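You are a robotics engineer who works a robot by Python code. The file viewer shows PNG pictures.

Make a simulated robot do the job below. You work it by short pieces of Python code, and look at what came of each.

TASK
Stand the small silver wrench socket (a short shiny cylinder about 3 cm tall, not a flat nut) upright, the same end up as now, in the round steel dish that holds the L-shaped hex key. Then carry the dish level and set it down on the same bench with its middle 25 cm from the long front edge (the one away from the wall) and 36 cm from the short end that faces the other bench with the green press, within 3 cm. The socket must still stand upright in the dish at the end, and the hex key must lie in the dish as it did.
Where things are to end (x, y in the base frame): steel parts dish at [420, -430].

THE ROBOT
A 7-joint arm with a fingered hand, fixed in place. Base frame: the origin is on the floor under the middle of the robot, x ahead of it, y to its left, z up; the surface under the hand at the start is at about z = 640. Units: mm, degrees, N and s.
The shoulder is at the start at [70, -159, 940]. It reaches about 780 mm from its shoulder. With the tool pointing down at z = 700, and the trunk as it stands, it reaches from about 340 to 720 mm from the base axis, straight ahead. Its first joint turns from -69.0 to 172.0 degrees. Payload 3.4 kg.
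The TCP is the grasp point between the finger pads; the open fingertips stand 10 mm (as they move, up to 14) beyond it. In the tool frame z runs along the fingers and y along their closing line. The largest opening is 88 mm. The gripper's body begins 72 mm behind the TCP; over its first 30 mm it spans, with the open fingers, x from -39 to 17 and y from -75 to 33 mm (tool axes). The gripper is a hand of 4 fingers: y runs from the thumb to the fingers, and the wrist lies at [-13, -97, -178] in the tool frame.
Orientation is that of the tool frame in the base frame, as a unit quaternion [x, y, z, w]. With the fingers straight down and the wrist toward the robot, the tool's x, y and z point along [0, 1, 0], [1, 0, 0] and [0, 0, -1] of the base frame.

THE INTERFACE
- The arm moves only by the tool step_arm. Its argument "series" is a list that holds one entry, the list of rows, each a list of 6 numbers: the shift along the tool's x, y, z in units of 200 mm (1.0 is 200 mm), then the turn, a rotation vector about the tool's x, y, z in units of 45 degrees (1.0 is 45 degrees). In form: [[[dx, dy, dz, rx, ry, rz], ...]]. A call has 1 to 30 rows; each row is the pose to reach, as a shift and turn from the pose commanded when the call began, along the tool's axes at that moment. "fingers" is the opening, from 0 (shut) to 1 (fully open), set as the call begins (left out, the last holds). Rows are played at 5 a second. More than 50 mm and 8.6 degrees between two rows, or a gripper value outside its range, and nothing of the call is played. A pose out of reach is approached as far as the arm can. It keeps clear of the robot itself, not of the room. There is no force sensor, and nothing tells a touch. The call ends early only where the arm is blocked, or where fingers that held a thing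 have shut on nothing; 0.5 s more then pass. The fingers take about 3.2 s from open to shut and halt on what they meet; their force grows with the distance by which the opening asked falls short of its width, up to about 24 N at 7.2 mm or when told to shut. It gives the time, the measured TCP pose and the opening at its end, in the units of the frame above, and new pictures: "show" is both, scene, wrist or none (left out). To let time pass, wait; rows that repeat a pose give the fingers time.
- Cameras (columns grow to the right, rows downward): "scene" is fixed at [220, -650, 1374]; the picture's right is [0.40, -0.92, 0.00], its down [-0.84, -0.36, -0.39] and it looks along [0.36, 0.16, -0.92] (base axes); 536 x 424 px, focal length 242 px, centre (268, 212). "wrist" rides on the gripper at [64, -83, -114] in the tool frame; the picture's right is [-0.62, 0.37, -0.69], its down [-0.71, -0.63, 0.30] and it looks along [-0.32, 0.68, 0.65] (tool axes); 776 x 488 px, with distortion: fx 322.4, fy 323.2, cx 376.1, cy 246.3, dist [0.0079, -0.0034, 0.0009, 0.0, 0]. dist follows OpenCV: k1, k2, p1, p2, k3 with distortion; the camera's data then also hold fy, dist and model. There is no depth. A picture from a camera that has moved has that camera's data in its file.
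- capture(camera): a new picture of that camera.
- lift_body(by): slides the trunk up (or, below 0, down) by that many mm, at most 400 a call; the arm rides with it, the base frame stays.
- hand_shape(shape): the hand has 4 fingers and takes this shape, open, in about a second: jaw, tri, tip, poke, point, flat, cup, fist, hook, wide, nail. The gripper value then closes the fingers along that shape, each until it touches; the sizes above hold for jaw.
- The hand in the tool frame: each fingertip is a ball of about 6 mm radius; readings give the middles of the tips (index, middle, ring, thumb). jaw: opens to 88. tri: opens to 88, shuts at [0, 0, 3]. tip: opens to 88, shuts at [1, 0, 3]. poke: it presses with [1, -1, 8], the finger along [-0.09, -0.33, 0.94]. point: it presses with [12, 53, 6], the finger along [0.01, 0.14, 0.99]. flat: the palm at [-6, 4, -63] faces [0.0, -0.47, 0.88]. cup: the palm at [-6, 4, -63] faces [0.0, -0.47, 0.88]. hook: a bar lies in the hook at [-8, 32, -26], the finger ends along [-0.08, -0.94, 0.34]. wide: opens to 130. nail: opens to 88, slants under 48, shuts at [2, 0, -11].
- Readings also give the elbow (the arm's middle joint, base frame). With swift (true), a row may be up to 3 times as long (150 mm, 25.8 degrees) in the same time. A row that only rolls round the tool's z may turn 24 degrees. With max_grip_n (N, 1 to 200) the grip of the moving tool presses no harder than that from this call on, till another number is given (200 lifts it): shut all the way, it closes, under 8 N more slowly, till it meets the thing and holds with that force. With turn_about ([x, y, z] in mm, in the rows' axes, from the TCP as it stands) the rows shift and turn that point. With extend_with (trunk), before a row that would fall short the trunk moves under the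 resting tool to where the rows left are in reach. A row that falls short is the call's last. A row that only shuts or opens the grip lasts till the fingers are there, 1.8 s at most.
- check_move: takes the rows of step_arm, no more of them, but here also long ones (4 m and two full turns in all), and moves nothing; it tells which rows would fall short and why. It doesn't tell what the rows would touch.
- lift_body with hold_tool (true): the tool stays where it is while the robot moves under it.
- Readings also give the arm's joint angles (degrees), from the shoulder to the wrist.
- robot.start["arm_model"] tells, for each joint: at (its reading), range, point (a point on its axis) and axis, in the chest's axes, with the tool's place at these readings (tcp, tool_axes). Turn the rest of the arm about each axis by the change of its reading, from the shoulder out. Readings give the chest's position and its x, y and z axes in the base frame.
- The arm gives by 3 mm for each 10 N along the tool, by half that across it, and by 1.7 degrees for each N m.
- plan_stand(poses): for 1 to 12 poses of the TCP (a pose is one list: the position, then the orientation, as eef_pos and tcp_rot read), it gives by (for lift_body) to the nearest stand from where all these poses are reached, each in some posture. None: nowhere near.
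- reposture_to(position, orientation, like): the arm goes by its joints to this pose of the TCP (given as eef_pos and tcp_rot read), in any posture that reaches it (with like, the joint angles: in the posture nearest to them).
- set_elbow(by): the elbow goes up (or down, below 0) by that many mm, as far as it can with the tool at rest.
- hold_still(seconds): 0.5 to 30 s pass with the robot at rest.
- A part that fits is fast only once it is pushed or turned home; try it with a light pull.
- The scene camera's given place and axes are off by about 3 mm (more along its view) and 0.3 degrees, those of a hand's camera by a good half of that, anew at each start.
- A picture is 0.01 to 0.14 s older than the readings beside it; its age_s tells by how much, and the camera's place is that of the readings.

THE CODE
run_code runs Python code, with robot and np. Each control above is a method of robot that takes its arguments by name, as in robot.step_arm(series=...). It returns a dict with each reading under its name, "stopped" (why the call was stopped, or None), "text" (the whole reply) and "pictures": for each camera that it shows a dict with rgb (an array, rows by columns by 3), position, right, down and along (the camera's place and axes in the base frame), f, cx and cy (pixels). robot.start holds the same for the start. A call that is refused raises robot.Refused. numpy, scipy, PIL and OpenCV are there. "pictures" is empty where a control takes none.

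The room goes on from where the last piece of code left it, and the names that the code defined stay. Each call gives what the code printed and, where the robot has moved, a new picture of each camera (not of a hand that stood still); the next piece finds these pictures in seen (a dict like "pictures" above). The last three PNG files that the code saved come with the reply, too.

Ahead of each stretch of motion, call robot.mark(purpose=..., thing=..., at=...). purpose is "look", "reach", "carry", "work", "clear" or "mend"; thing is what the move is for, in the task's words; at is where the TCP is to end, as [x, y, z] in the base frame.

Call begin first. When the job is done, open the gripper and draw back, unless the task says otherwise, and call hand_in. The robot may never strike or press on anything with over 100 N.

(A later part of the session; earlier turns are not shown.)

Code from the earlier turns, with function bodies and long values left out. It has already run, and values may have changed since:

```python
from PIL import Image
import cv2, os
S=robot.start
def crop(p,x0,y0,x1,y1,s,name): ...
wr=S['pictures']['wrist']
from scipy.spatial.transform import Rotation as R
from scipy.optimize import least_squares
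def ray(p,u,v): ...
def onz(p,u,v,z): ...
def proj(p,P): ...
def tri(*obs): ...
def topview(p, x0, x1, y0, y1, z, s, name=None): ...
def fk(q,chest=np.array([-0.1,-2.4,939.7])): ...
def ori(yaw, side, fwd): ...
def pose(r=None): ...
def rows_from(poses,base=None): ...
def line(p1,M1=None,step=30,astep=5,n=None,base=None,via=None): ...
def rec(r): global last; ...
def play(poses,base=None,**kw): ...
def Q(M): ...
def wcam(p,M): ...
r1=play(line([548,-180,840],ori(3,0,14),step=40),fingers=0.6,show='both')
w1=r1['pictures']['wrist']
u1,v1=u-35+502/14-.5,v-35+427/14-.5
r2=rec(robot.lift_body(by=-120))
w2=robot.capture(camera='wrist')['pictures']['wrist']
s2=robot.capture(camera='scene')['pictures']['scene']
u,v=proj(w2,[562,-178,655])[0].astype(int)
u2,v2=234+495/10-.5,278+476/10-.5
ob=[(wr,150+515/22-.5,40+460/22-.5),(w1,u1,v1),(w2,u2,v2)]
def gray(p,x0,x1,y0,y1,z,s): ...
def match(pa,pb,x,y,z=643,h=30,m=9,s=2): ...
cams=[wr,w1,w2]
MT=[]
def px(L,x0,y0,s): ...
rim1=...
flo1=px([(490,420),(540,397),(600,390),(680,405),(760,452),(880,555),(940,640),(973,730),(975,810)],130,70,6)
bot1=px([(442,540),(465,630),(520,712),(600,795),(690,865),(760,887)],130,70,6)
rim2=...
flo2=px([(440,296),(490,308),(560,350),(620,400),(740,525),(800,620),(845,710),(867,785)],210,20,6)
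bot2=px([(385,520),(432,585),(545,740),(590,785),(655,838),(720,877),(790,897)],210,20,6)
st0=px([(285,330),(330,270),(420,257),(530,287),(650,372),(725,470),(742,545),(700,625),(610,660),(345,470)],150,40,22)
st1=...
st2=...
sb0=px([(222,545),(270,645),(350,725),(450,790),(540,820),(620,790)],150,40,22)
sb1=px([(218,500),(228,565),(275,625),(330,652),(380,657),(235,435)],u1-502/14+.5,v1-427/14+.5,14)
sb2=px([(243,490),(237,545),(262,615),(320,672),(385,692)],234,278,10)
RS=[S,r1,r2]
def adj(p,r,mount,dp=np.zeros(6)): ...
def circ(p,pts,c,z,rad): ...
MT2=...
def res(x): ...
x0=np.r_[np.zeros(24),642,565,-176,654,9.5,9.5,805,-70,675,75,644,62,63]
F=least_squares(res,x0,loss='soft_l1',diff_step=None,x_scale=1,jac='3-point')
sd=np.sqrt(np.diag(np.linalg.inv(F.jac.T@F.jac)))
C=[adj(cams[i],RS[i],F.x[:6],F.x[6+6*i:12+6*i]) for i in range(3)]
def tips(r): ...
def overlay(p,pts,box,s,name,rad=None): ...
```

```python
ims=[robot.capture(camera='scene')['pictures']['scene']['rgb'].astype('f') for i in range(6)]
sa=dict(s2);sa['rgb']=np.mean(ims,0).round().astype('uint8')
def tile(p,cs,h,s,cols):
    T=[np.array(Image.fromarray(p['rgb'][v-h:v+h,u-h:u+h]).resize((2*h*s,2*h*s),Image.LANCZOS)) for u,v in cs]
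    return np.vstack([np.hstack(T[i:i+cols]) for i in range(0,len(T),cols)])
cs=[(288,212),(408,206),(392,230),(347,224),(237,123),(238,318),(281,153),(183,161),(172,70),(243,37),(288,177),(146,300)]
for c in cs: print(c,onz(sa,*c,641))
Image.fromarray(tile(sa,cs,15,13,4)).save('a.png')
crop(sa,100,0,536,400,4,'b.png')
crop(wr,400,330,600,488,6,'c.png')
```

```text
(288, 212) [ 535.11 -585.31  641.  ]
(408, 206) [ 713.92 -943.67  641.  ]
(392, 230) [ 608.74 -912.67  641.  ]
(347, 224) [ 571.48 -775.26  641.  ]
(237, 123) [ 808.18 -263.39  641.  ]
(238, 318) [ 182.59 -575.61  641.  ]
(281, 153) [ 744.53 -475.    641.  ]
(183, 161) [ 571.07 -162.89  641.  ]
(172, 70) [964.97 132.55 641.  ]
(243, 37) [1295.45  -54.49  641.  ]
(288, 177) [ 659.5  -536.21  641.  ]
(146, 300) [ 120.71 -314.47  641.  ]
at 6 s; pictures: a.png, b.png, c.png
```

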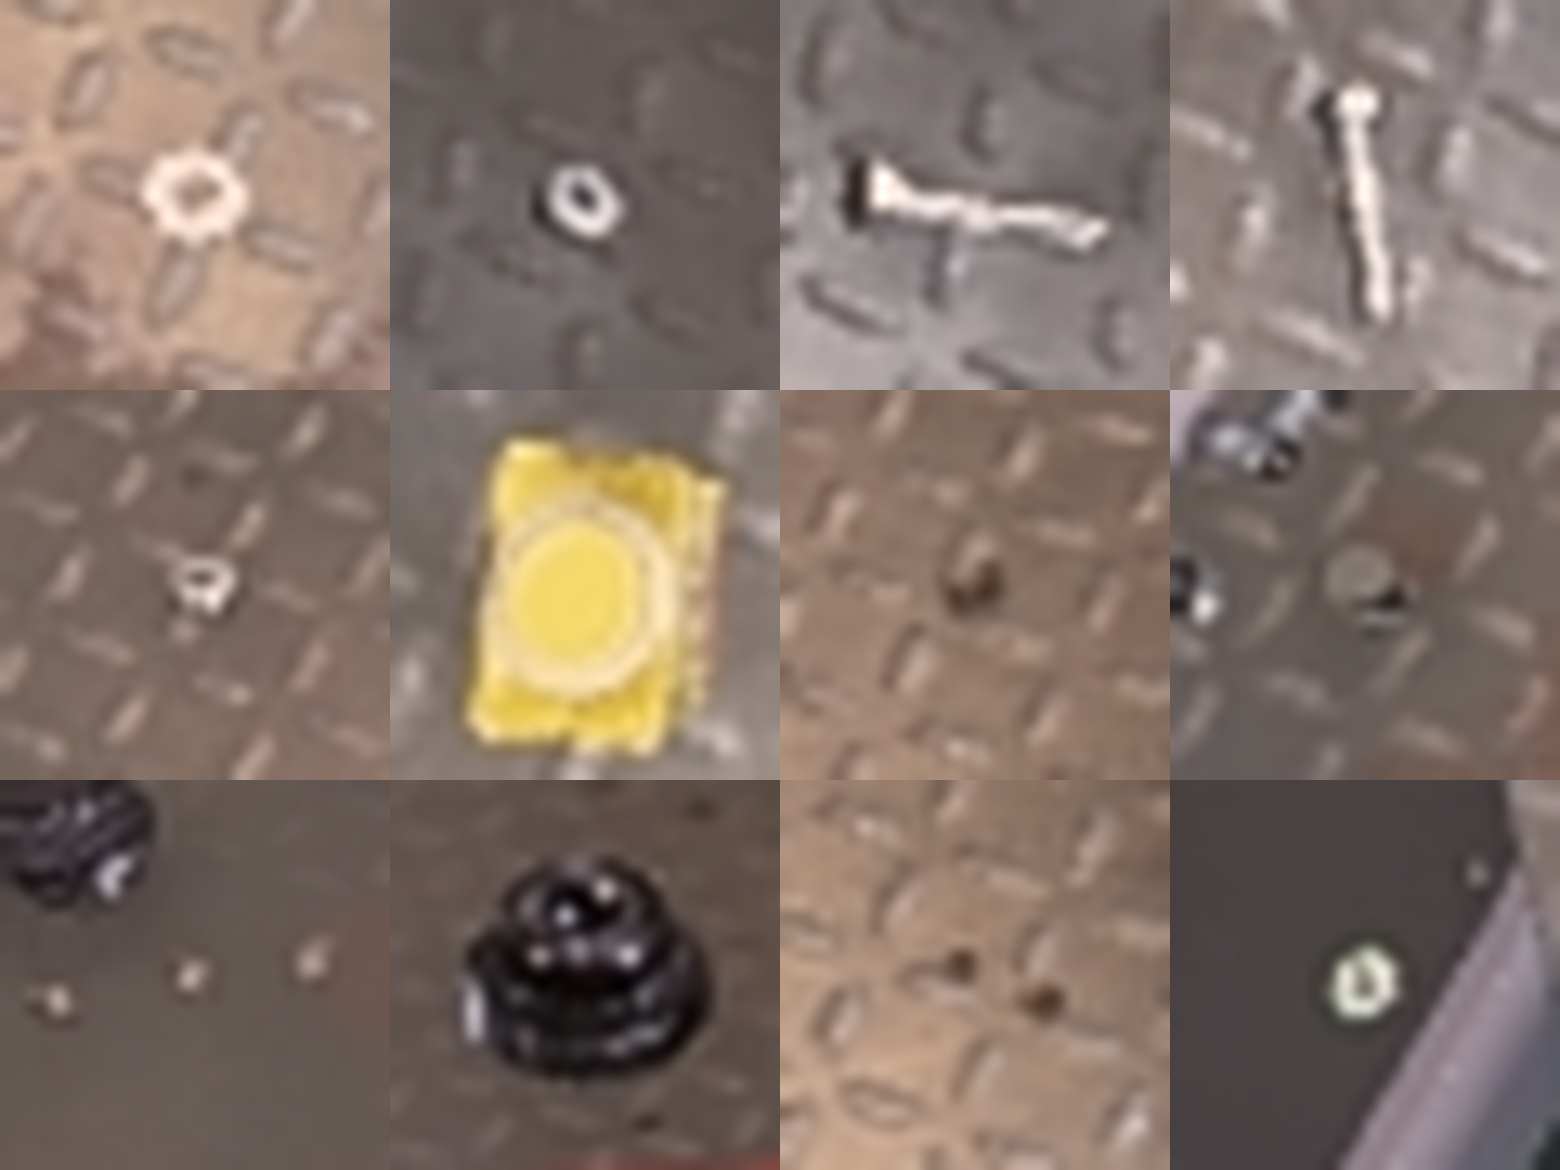

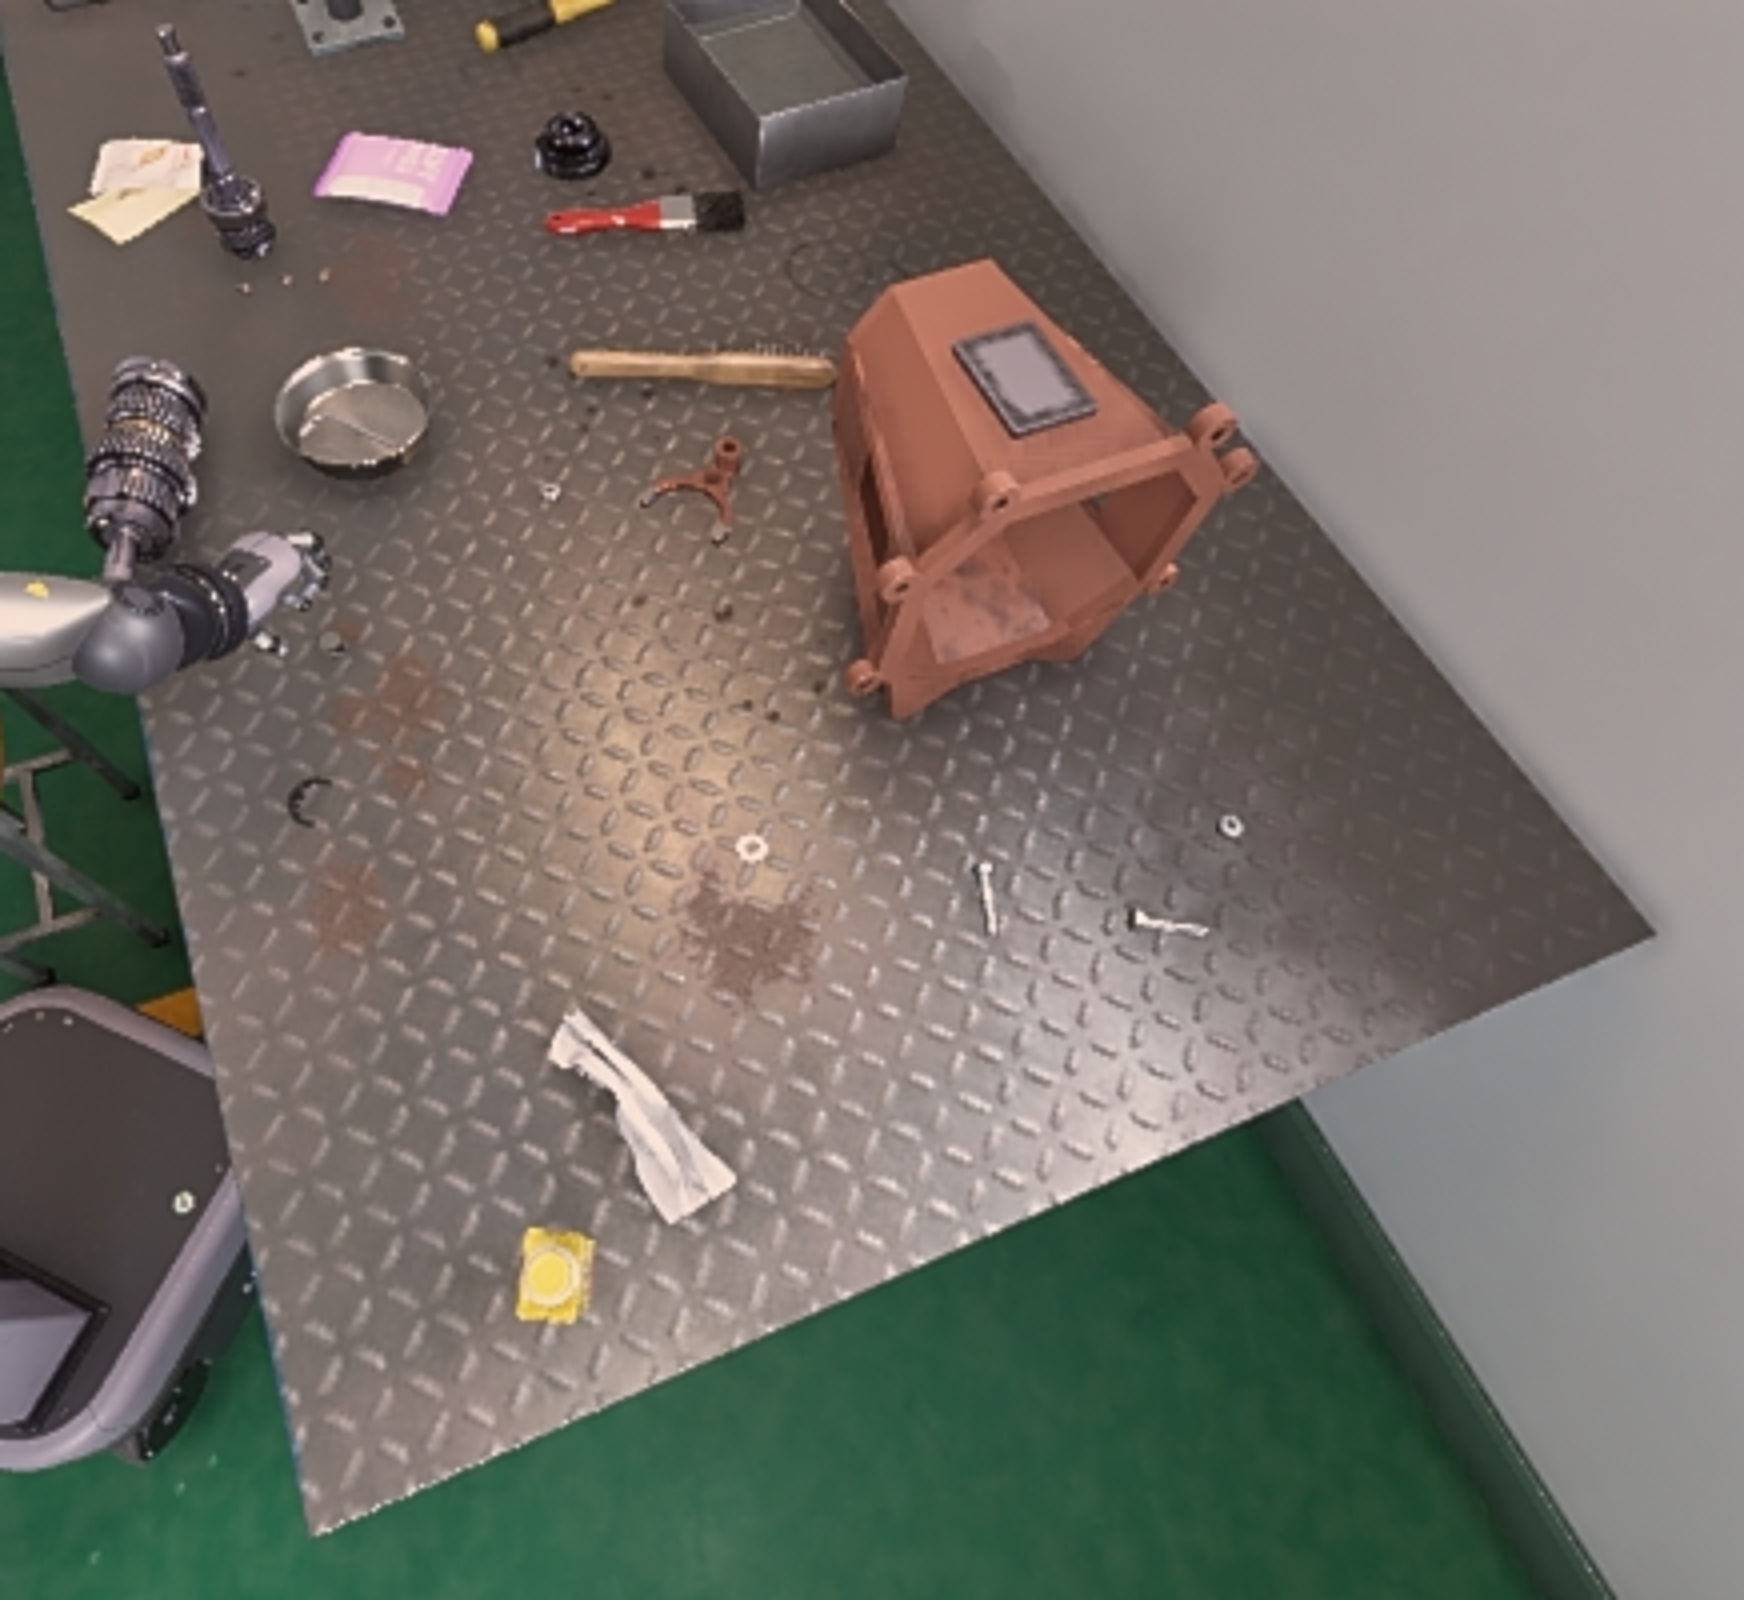

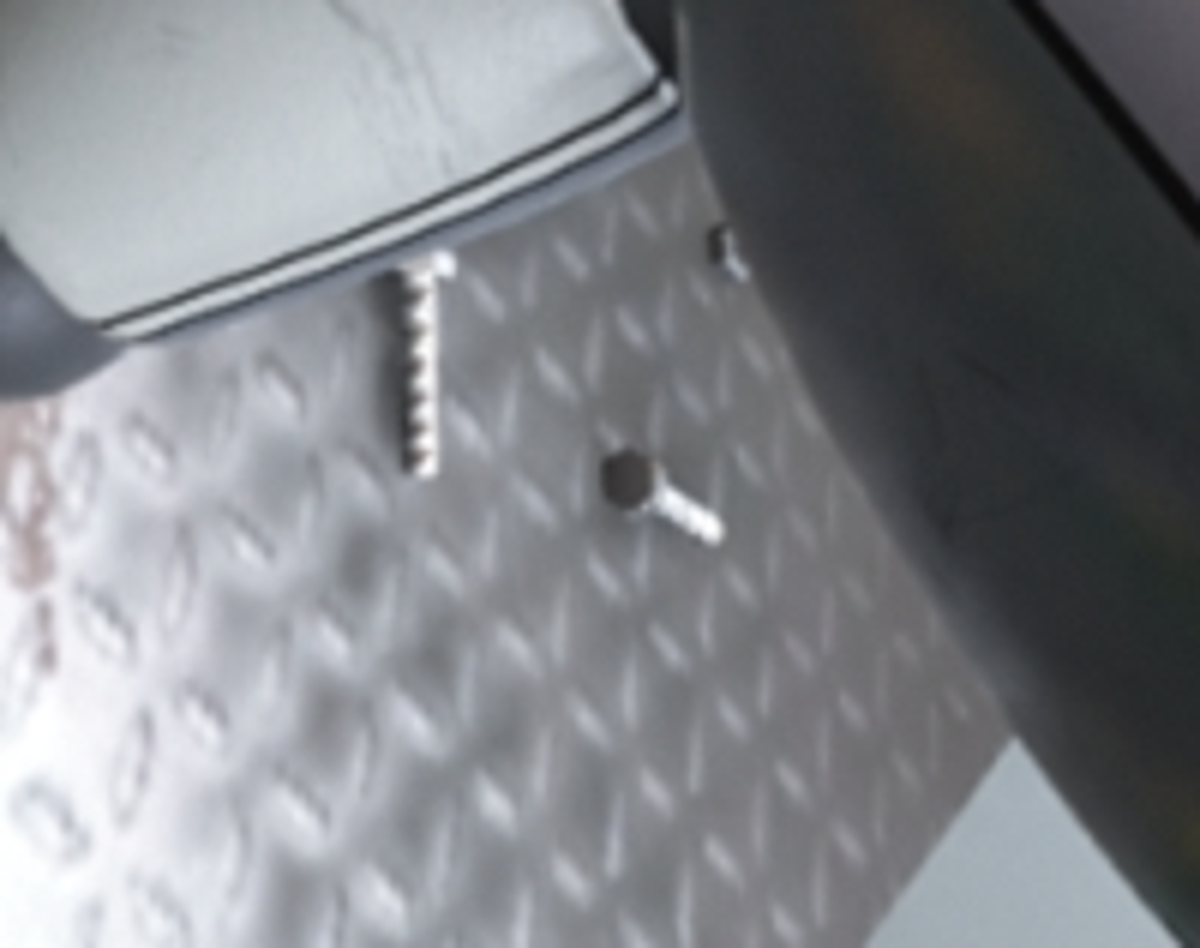

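```python
tipobs=px([(455,370),(538,465)],280,180,5)
def res2(x):
    mount=x[:6];C=[adj(cams[i],RS[i],mount,x[6+6*i:12+6*i]) for i in range(3)]
    r=res(x)[24:]
    d=x[6:24].reshape(3,6)
    o=[mount[:3]/1.7,mount[3:]/.17,d[0,:3]/1.5,d[0,3:]/.25,d[2,:3]/.3,d[2,3:]/.25,(d[1]-d[2])[:3]/.5,(d[1]-d[2])[3:]/.1]
    o.append(((proj(adj(w2,r2,mount),tips(r2)[:2])-tipobs)/1.0).ravel())
    return np.concatenate(o+[r])
F=least_squares(res2,x0,loss='soft_l1',jac='3-point')
sd=np.sqrt(np.diag(np.linalg.inv(F.jac.T@F.jac)))
print(F.x[:24].reshape(4,6),np.sqrt(np.mean(F.fun**2)))
for n,a,b in zip('zt,sx,sy,sz,sr,sbr,dx,dy,rz,rr,fz,fr,br'.split(','),F.x[24:],sd[24:]):print(n,round(a,1),round(b,1))
print(F.fun[:28]);print(F.fun[28:28+2*len(MT2)].reshape(-1,2).T);print(F.fun[28+2*len(MT2):])
def toolpt(p,r,u,v,x):
    P,M=pose(r);o,d=ray(p,u,v);o=M.T@(o-P);d=M.T@d;return o+d*(x-o[0])/d[0]
for n,(a,b),x in [('thumbIP',(243,940),8),('thumbMCP',(590,960),0),('idxDIP',(512,265),14.5),('idxPIP',(668,170),17),('idxMCP',(1015,150),10)]:
    print(n,toolpt(w2,r2,*px([(a,b)],280,180,5)[0],x))
print('open thumbIP',toolpt(wr,S,320,384,8),toolpt(wr,S,395,363,0))
```

```text
[[ 0.53  0.33 -0.58  0.4  -0.21 -0.04]
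 [ 0.56  0.75  1.23 -0.07  0.23  0.22]
 [-0.03 -0.31  0.03 -0.21  0.3  -0.22]
 [-0.02 -0.03 -0.04 -0.37  0.31 -0.22]] 0.9406286719818484
zt 641.6 1.4
sx 562.3 1.7
sy -176.7 0.9
sz 655.0 1.4
sr 9.5 0.1
sbr 9.1 0.3
dx 794.4 2.7
dy -75.3 1.5
rz 678.4 1.5
rr 75.3 0.5
fz 649.3 1.7
fr 62.9 0.7
br 56.8 1.4
[ 0.31  0.2  -0.34  2.33 -1.25 -0.23  0.37  0.5   0.82 -0.27  0.93  0.88
 -0.07 -0.09 -0.13 -1.48  1.22 -0.88 -0.02 -0.57  0.14  1.62 -0.03  0.03
 -0.03 -0.01  0.06 -0.15]
[[-0.56 -0.65  0.52  0.68 -0.29  0.43  1.62 -1.29 -0.54  0.04 -0.83 -1.29
  -0.16 -0.38 -0.4   0.07  0.31  3.73  0.34  0.29 -0.29 -0.27  1.01  0.45
   1.28  0.73  1.79  0.45  0.6   0.87  1.19]
 [ 0.56  0.46 -0.22 -1.91  0.21  0.28 -0.5  -0.13 -0.01  0.13 -1.24 -1.26
   0.12 -0.31 -0.12 -0.15  1.11  0.05 -0.61  0.06  0.42  0.72 -0.53 -0.72
   0.14 -0.17 -0.48  0.34  0.59  0.02  0.37]]
[-0.77 -0.55 -0.21 -0.2   0.39  0.58  0.85 -0.44 -3.18  0.49  0.37 -0.57
 -0.94 -0.43 -0.46  0.87  0.6  -0.36  0.7   0.08  0.29 -0.09  0.16  0.4
  0.6  -0.38 -0.7  -0.22  0.13  0.16  0.67 -0.36  0.24  0.27 -0.23 -0.8
 -0.03 -0.08 -0.14 -0.07 -0.21 -0.33  0.02  0.71  0.44  0.59  0.37 -0.68
 -0.55 -0.08 -0.16 -1.05 -0.04  0.4  -0.26 -0.72  0.97 -0.09  0.26  0.12
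 -0.96 -1.1   0.04 -0.26 -0.43 -0.2  -0.43  0.15 -0.54 -1.39  0.48  0.49
  0.41  0.77  0.45 -3.41 -1.87 -0.1   0.48 -0.86 -0.18  0.66  0.93  0.5
 -0.26  0.12 -0.32 -0.72 -0.62  0.16  0.94  0.18  0.22 -0.26 -0.95  0.32
  0.16 -0.03  1.36  1.29 -0.24 -0.14  0.25 -0.75  0.1  -0.31 -0.94  2.48
  4.53  3.25  2.75  1.78  0.05 -3.74]
thumbIP [  8.   -38.15 -16.18]
thumbMCP [  0.   -35.89 -41.47]
idxDIP [ 14.5   34.31 -11.82]
idxPIP [ 17.    32.92 -34.72]
idxMCP [ 10.    23.81 -66.73]
open thumbIP [  8.   -44.75 -15.38] [  0.   -32.97 -38.35]
at 6 s; pictures: none, as the robot has not moved
```

```python
robot.mark(purpose="reach",thing="small silver wrench socket",at=[562.5,-176.7,653])
ps=line([562,-176.7,671],ori(3,0,4),step=20,astep=4)
print(robot.check_move(series=[rows_from(ps+[([562.5,-176.7,653],ori(3,0,4)),([580,-170,715],ori(3,0,6)),([766,-78,705],ori(3,0,13)),([768,-78,658],ori(3,0,13))])])['text'])
r3=play(ps,fingers=0.43,show='both')
w3=robot.capture(camera='wrist')['pictures']['wrist']
t=np.linspace(0,2*np.pi,24,endpoint=False)
def ring(c,z,r,n=24):
    t=np.linspace(0,2*np.pi,n,endpoint=False);return list(np.c_[c[0]+r*np.cos(t),c[1]+r*np.sin(t),np.full(n,z)])
crop(w3,290,235,410,355,10,'a.png')
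overlay(adj(w3,r3,F.x[:6],F.x[18:24]),ring(F.x[25:27],F.x[27],9.5)+ring(F.x[25:27],F.x[24],9.3),(290,235,410,355),10,'b.png')
```

```text
every row is in reach
fingertips at the last pose, as now bent (base frame): [[800.0, -70.0, 661.0], [802.0, -85.0, 662.0], [754.0, -100.0, 701.0], [738.0, -80.0, 647.0]]
time: 7.7
eef_pos: [563.5, -177.2, 670.8]
tcp_rot: [0.689, 0.724, 0.025, 0.027]
gripper_width: 35.7
shape: tri
fingertips: [[7.0, 24.7, 3.4], [-7.7, 25.2, 3.2], [-20.8, -5.9, -47.0], [0.4, -25.3, 2.8]]
joint angles: [148.3, 17.1, 5.9, 107.2, -91.4, -9.2, 74.5]
elbow: [233.6, -239.4, 1030.8]
joints allow a turn about the tool's z of: [170.0, 0.0]
trunk travel left (down, up): [-442.0, 398.0]
chest position: [0.4, -0.1, 818.3]
chest axes: [[1.0, 0.0001, -0.0006], [-0.0001, 1.0, 0.0008], [0.0006, -0.0008, 1.0]]
at 8 s; pictures: scene, wrist, a.png, b.png
```

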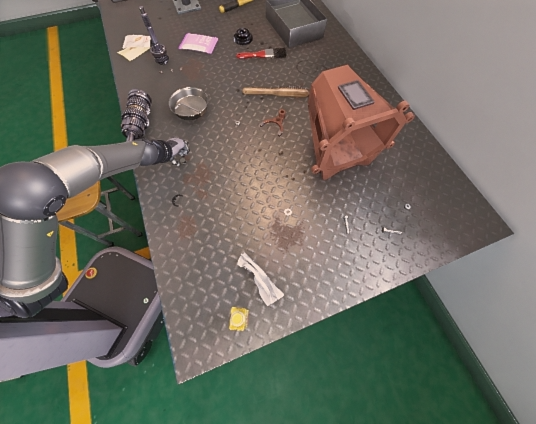

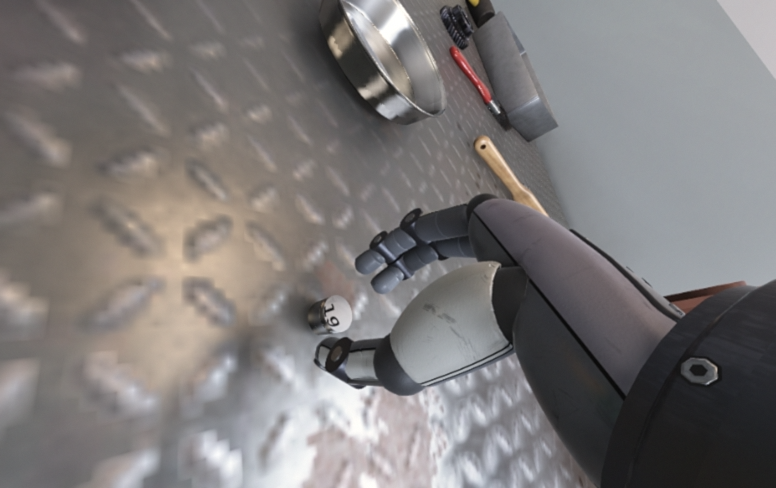

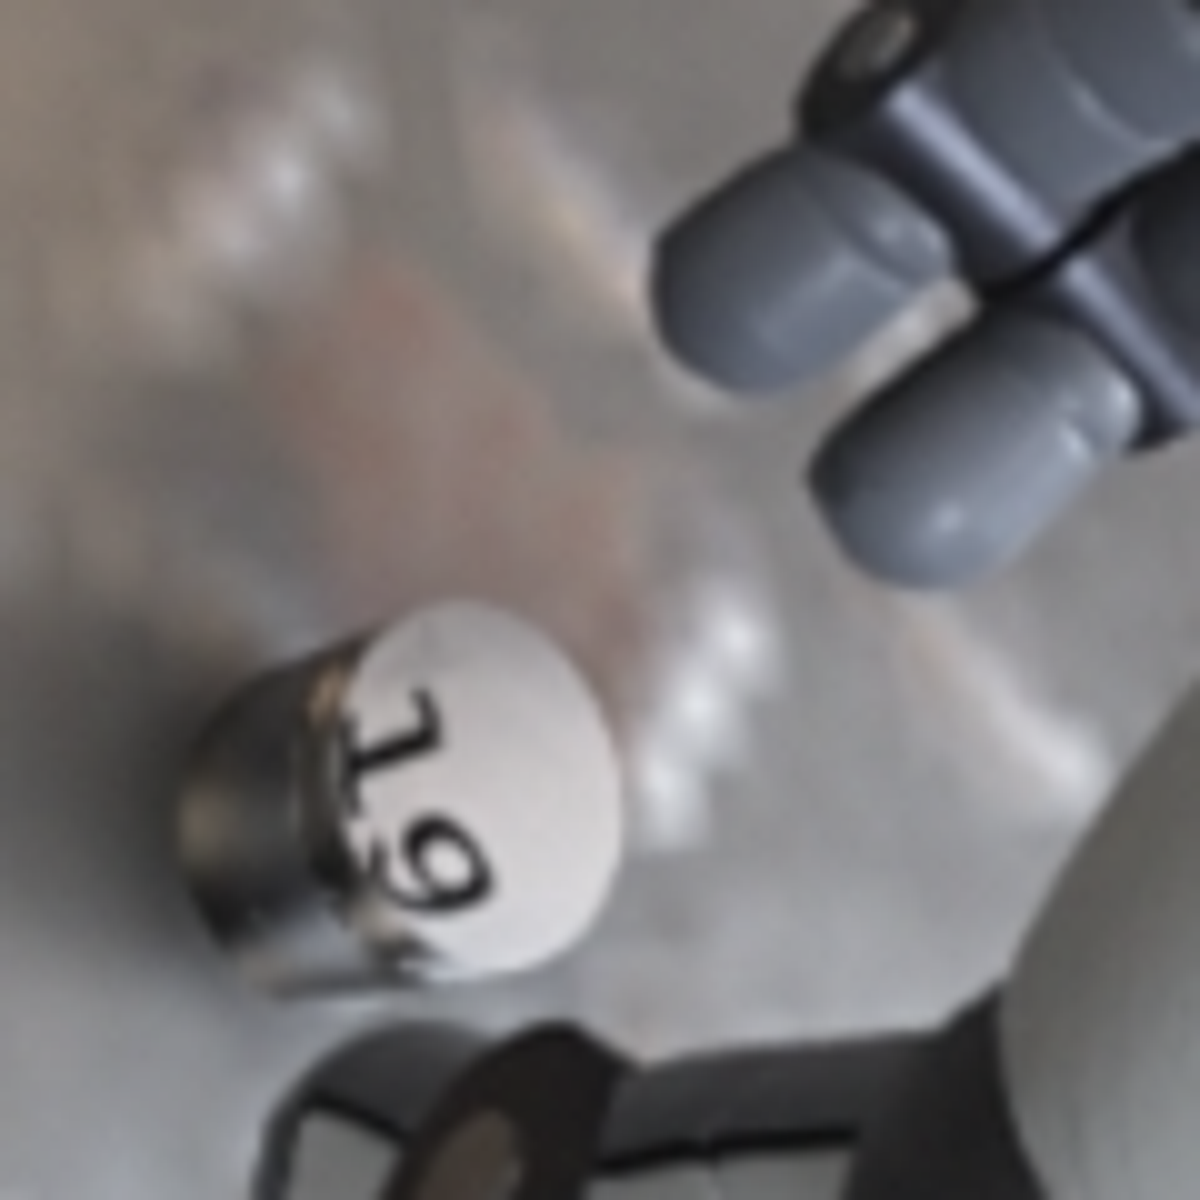

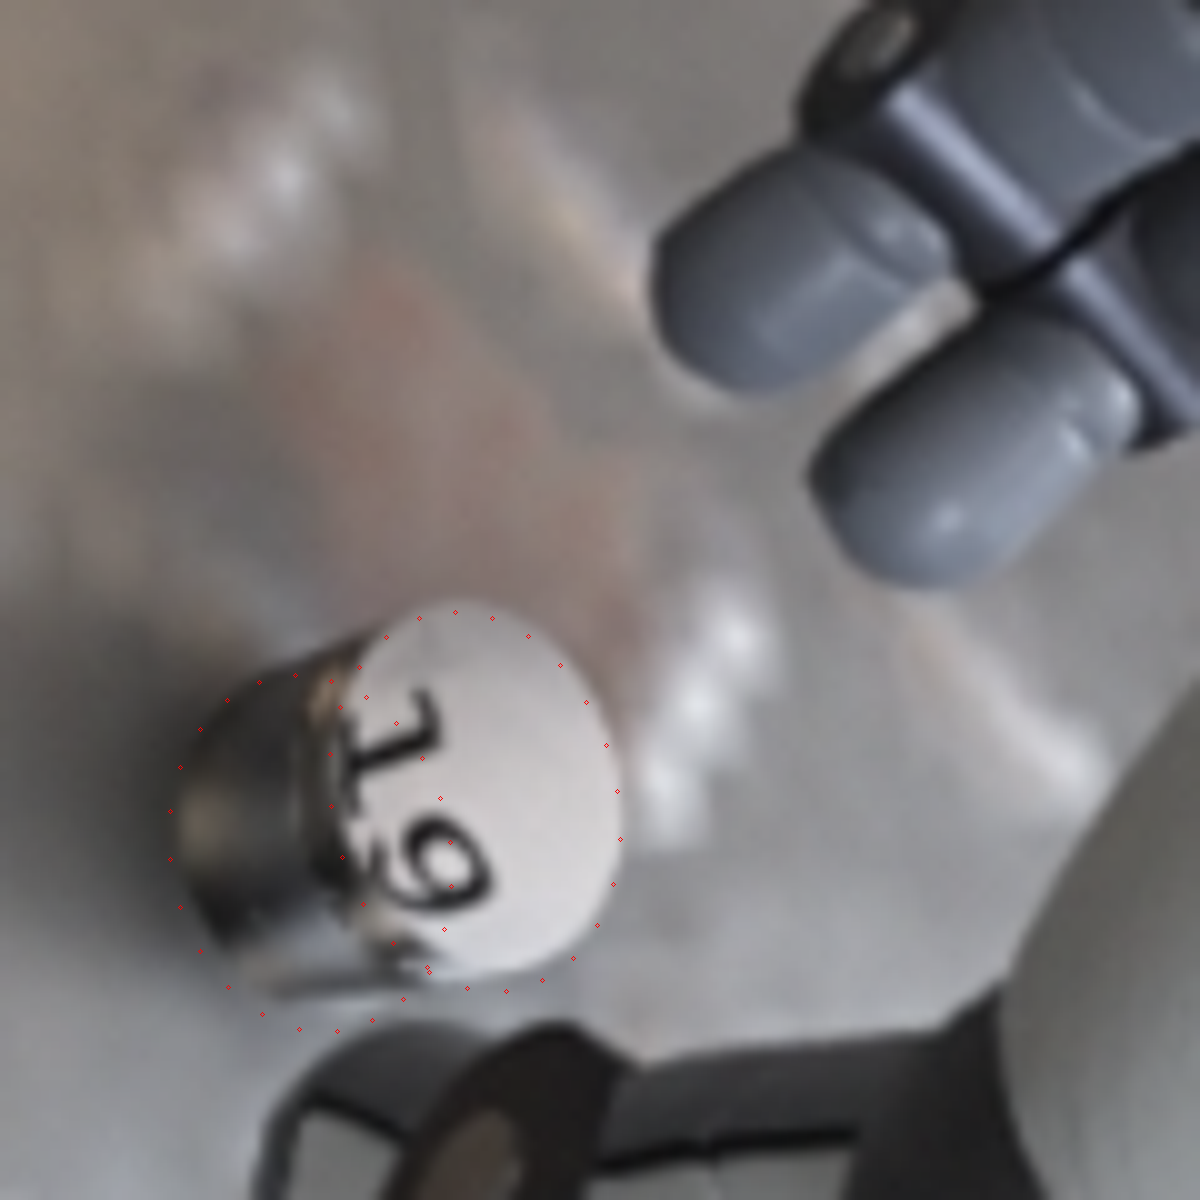

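```python
r4=play(line([563.2,-176.3,653.2],ori(3,0,4),n=4))
w4=robot.capture(camera='wrist')['pictures']['wrist']
print(tips(r4))
crop(w4,310,225,430,345,10,'a.png')
overlay(adj(w4,r4,F.x[:6],F.x[18:24]),ring(F.x[25:27],F.x[27],9.5)+ring(F.x[25:27],F.x[24],9.3),(310,225,430,345),10,'b.png')
```

```text
time: 8.9
eef_pos: [563.1, -175.8, 652.1]
tcp_rot: [0.687, 0.726, 0.027, 0.022]
gripper_width: 37.5
shape: tri
fingertips: [[7.0, 24.7, 3.4], [-7.7, 25.2, 3.2], [-20.8, -5.9, -47.0], [-0.4, -25.2, 2.9]]
joint angles: [145.2, 20.9, 8.3, 107.1, -103.9, -11.3, 83.6]
elbow: [245.8, -253.5, 1020.2]
joints allow a turn about the tool's z of: [170.0, 0.0]
trunk travel left (down, up): [-442.0, 398.0]
chest position: [0.5, -0.4, 818.6]
chest axes: [[1.0, 0.0, -0.0007], [0.0, 1.0, 0.0012], [0.0007, -0.0012, 1.0]]
[[ 587.55 -167.43  650.46]
 [ 588.85 -182.08  650.62]
 [ 555.13 -197.31  698.47]
 [ 538.22 -177.56  647.46]]
at 9 s; pictures: scene, wrist, a.png, b.png
```

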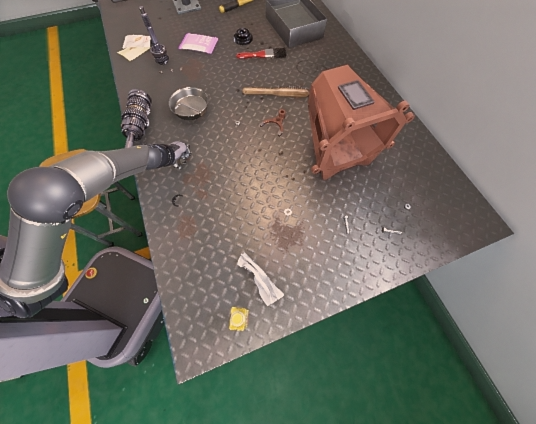

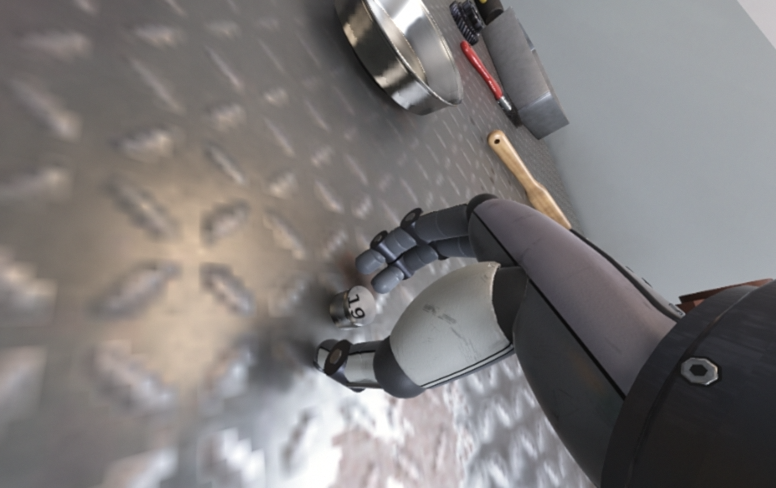

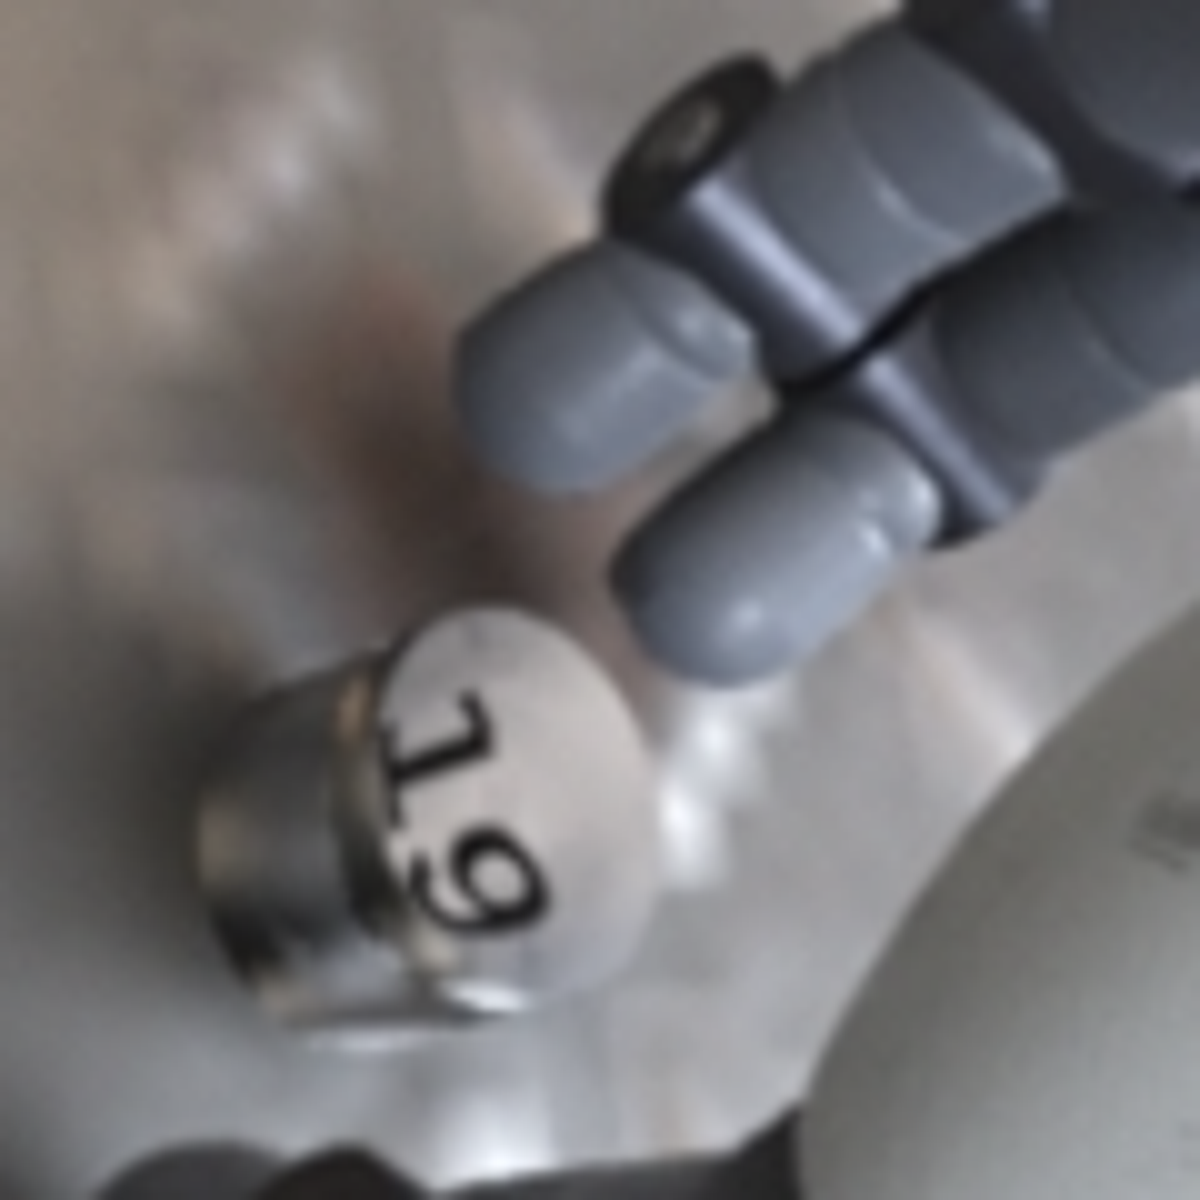

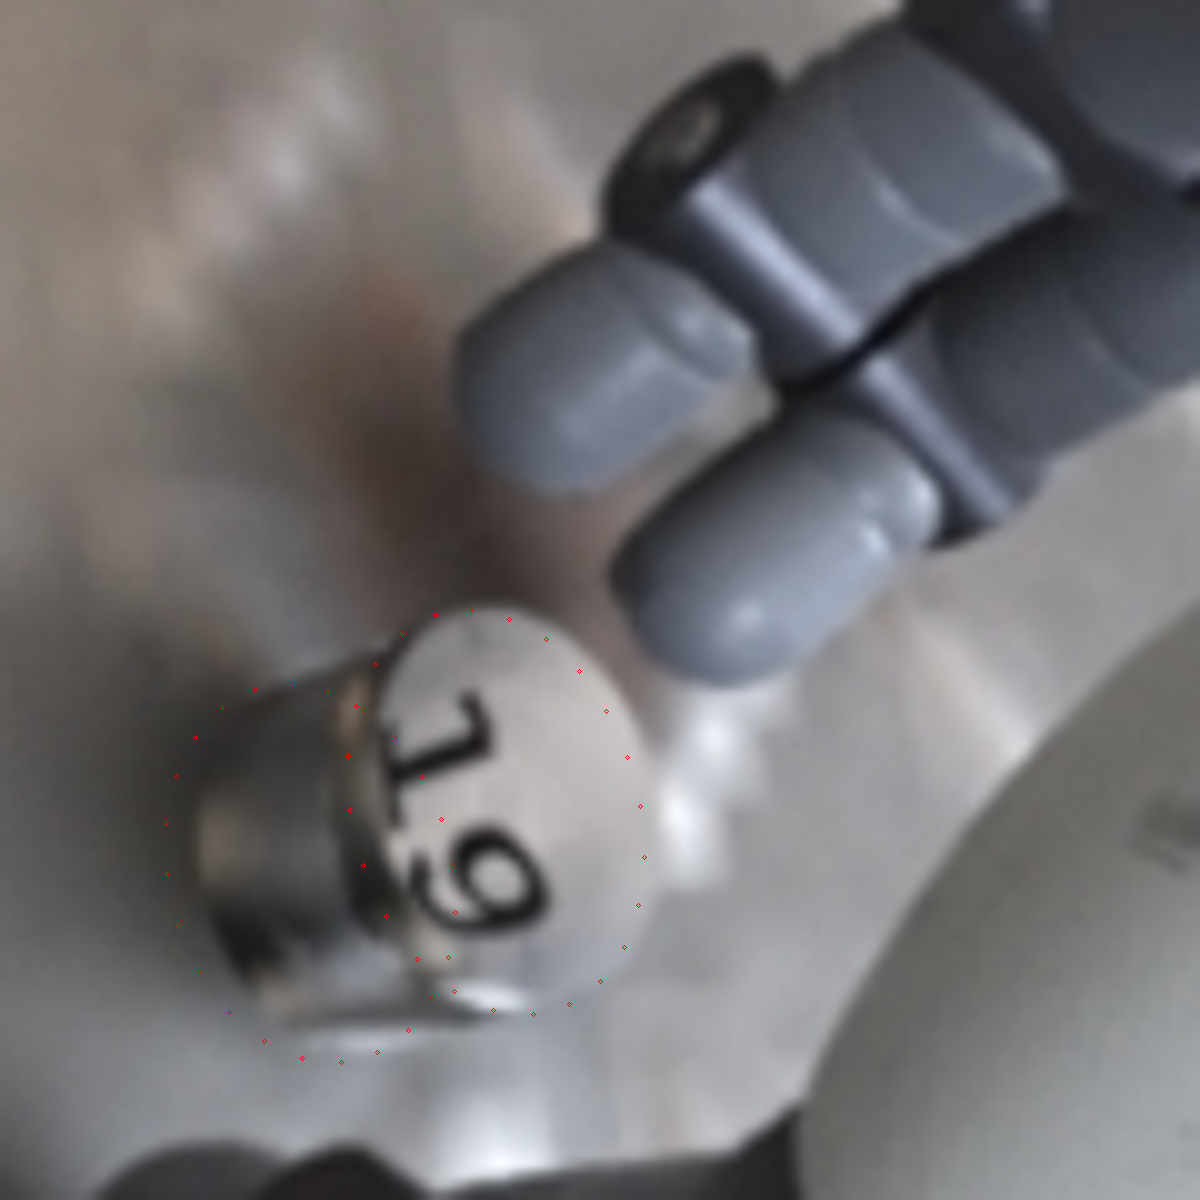

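```python
r5=rec(robot.step_arm(series=[[[0]*6]*3],fingers=0,max_grip_n=7))
w5=robot.capture(camera='wrist')['pictures']['wrist']
print(tips(r5))
crop(w5,300,225,440,385,8,'a.png')
```

```text
time: 11.3
eef_pos: [563.1, -175.9, 652.1]
tcp_rot: [0.687, 0.726, 0.027, 0.022]
gripper_width: 7.3
shape: tri
fingertips: [[8.1, 11.8, 2.8], [-8.4, 5.6, 3.3], [-21.3, -5.2, -52.7], [0.2, -11.4, 3.1]]
joint angles: [145.2, 21.0, 8.3, 107.1, -103.9, -11.3, 83.7]
elbow: [245.8, -253.5, 1020.2]
joints allow a turn about the tool's z of: [170.0, 0.0]
trunk travel left (down, up): [-442.0, 398.0]
chest position: [0.5, -0.3, 818.6]
chest axes: [[1.0, 0.0, -0.0007], [0.0, 1.0, 0.0011], [0.0007, -0.0011, 1.0]]
[[ 574.6  -167.14  650.17]
 [ 569.37 -183.95  649.15]
 [ 555.46 -197.93  704.2 ]
 [ 551.95 -176.3   648.22]]
at 11 s; pictures: scene, wrist, a.png
```

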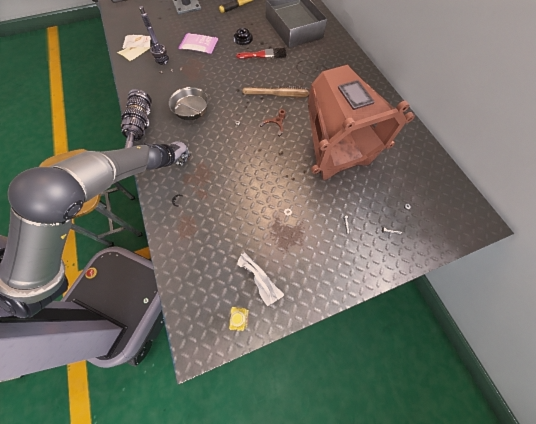

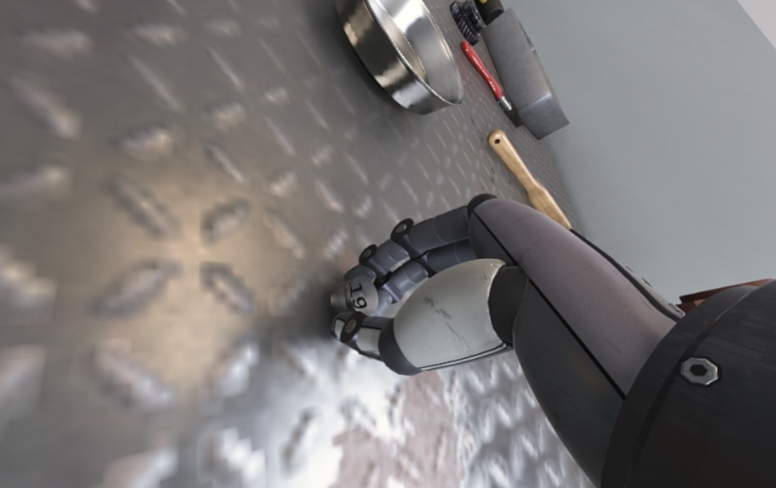

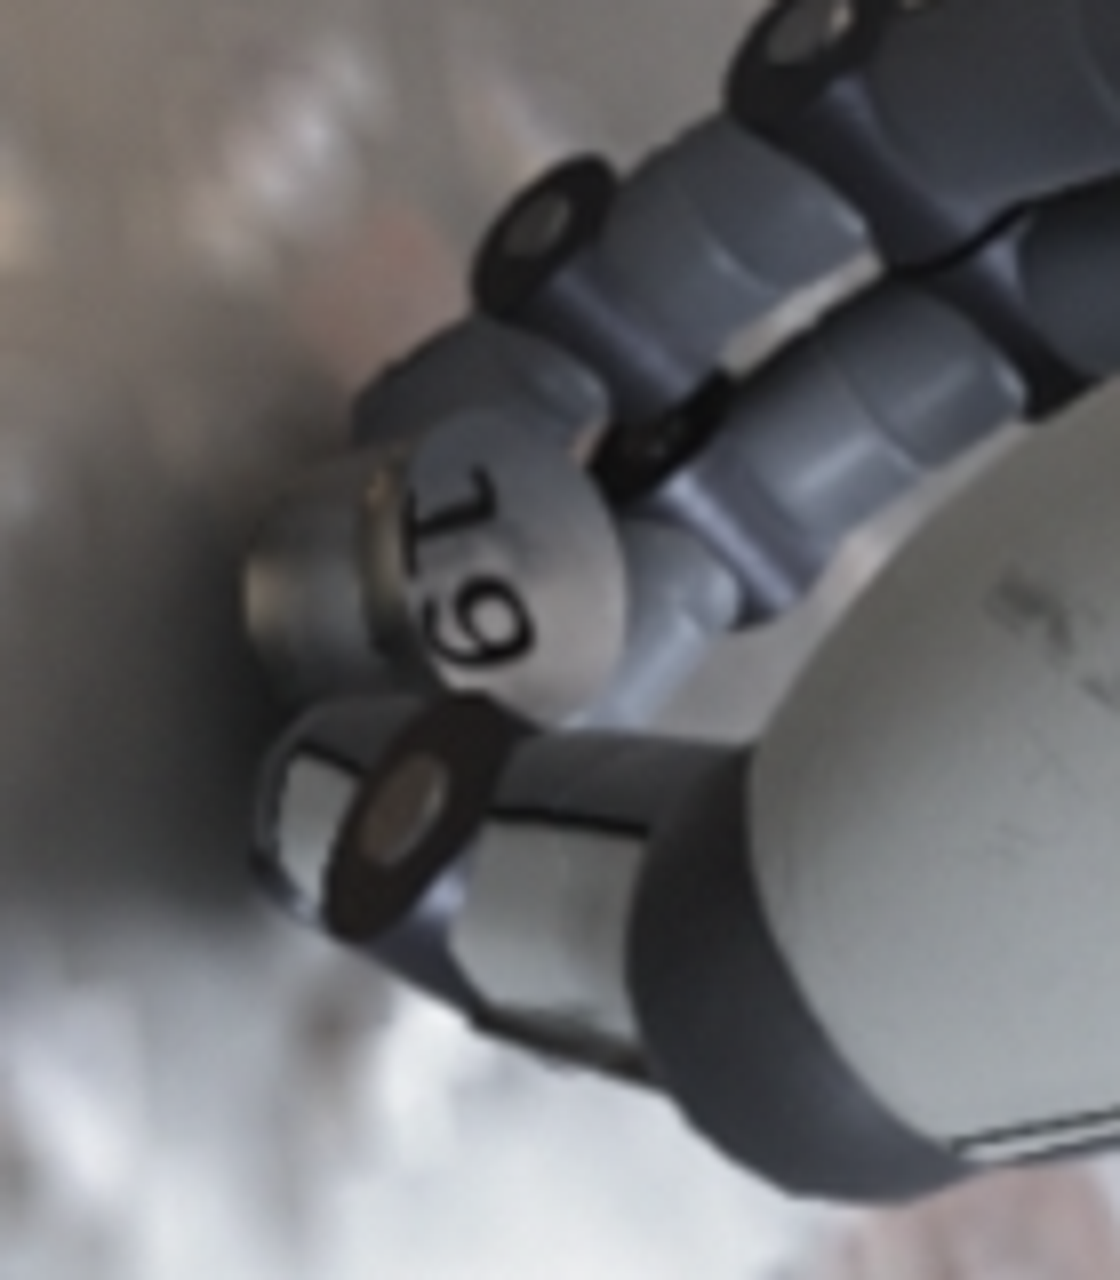

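```python
def fitc(p,pts,z,c0,r=None):
    f=least_squares(lambda x:circ(p,pts,x[:2],z,r or x[2]),[*c0,9.5]);return f.x,np.sqrt(np.mean(f.fun**2))
st4=px([(380,700),(405,645),(470,605),(530,615),(600,680),(645,770),(660,860),(630,950),(570,1000),(510,1010),(385,850),(420,940)],310,225,10)
st5=px([(408,470),(430,425),(480,408),(540,430),(590,490),(622,570),(622,660),(595,710),(555,725),(410,600)],300,225,8)
sb4=px([(197,830),(203,890),(235,970),(275,1020),(215,760)],310,225,10)
sb5=px([(243,570),(243,620),(265,690),(262,510)],300,225,8)
for r,w,a,b in((r4,w4,st4,sb4),(r5,w5,st5,sb5)):
    P,M=pose(r)
    for pts,z in((a,655),(b,642)):
        x,e=fitc(w,pts,z,(563,-175));print(x,e,M.T@(np.r_[x[:2],z]-P))
overlay(w5,tips(r5),(300,225,440,385),8,'a.png',6)
```

```text
[ 563.48 -177.29    9.45] 0.42906957449032646 [-1.49  0.49 -2.88]
[ 563.65 -177.58    9.05] 0.07379722972048716 [-1.86 -0.26 10.1 ]
[ 568.85 -176.13    9.71] 0.4098243155084843 [-0.53  5.92 -2.5 ]
[ 568.58 -175.89   10.22] 0.03090932593878168 [-0.34  4.75 10.45]
at 11 s; pictures: a.png
```

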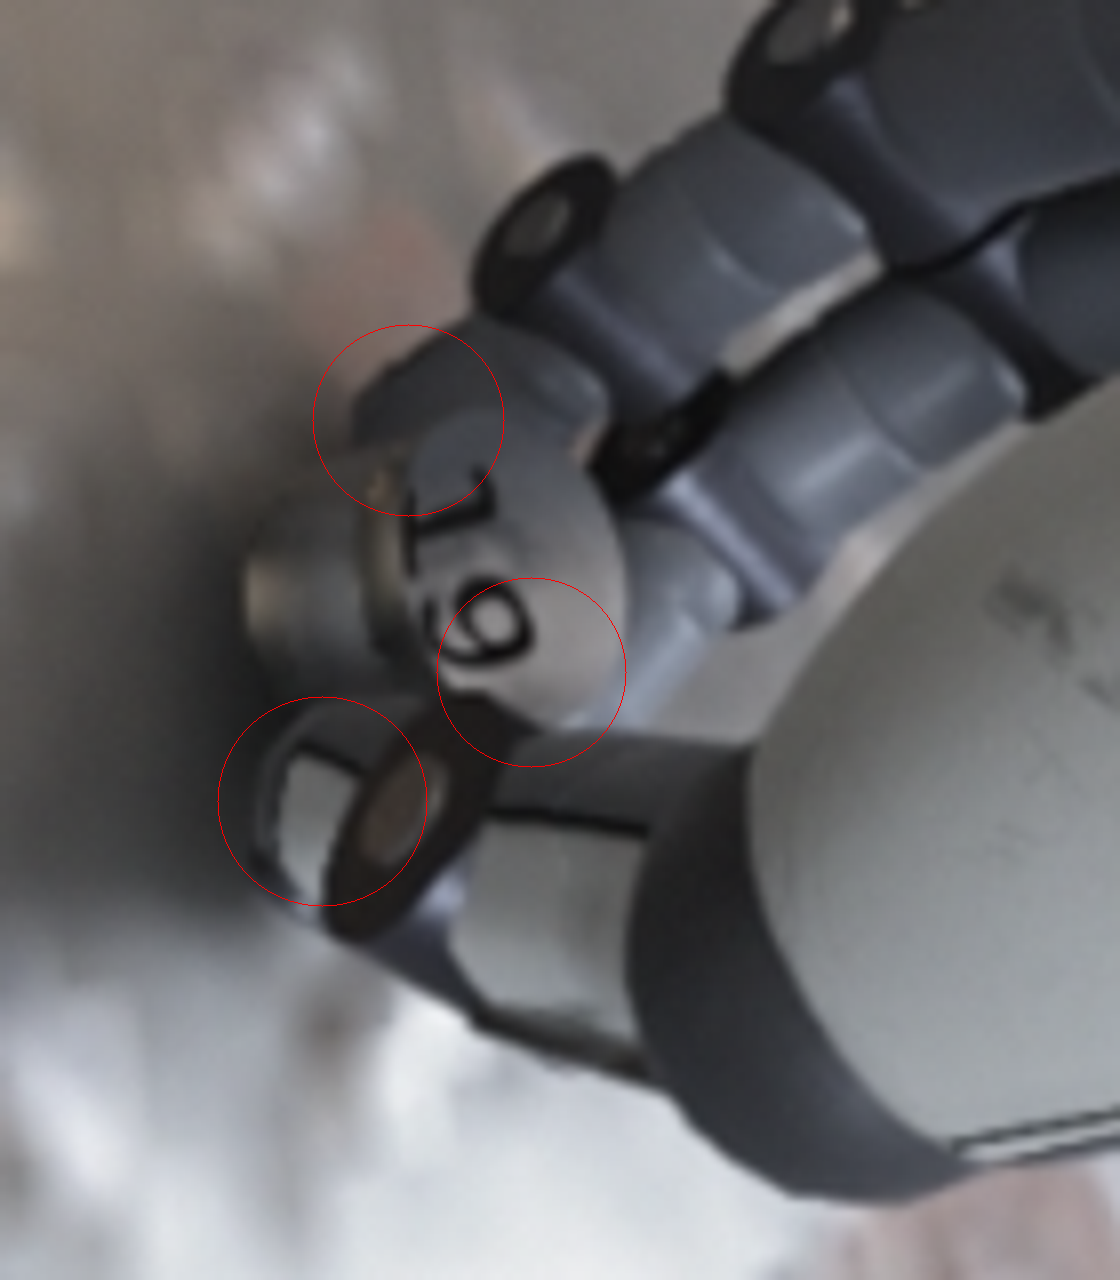

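```python
robot.mark(purpose="carry",thing="small silver wrench socket",at=[765,-77,658])
r6=play(line([564,-175.5,672],ori(3,0,4),n=4))
w6=robot.capture(camera='wrist')['pictures']['wrist'];s6=robot.capture(camera='scene')['pictures']['scene']
crop(w6,300,225,440,385,8,'a.png')
crop(s6,160,135,205,180,22,'b.png')
```

```text
time: 12.8
eef_pos: [563.3, -175.6, 671.1]
tcp_rot: [0.689, 0.724, 0.023, 0.023]
gripper_width: 7.4
shape: tri
fingertips: [[6.7, 12.4, 3.5], [-7.5, 6.7, 3.4], [-21.1, -5.2, -52.4], [0.2, -11.4, 3.1]]
joint angles: [147.5, 22.0, 9.9, 106.6, -89.8, -14.1, 69.3]
elbow: [231.4, -259.2, 1025.1]
joints allow a turn about the tool's z of: [170.0, 0.0]
trunk travel left (down, up): [-442.0, 398.0]
chest position: [-0.3, -1.0, 820.0]
chest axes: [[1.0, 0.0, -0.0007], [0.0, 1.0, 0.0012], [0.0007, -0.0012, 1.0]]
at 13 s; pictures: scene, wrist, a.png, b.png
```

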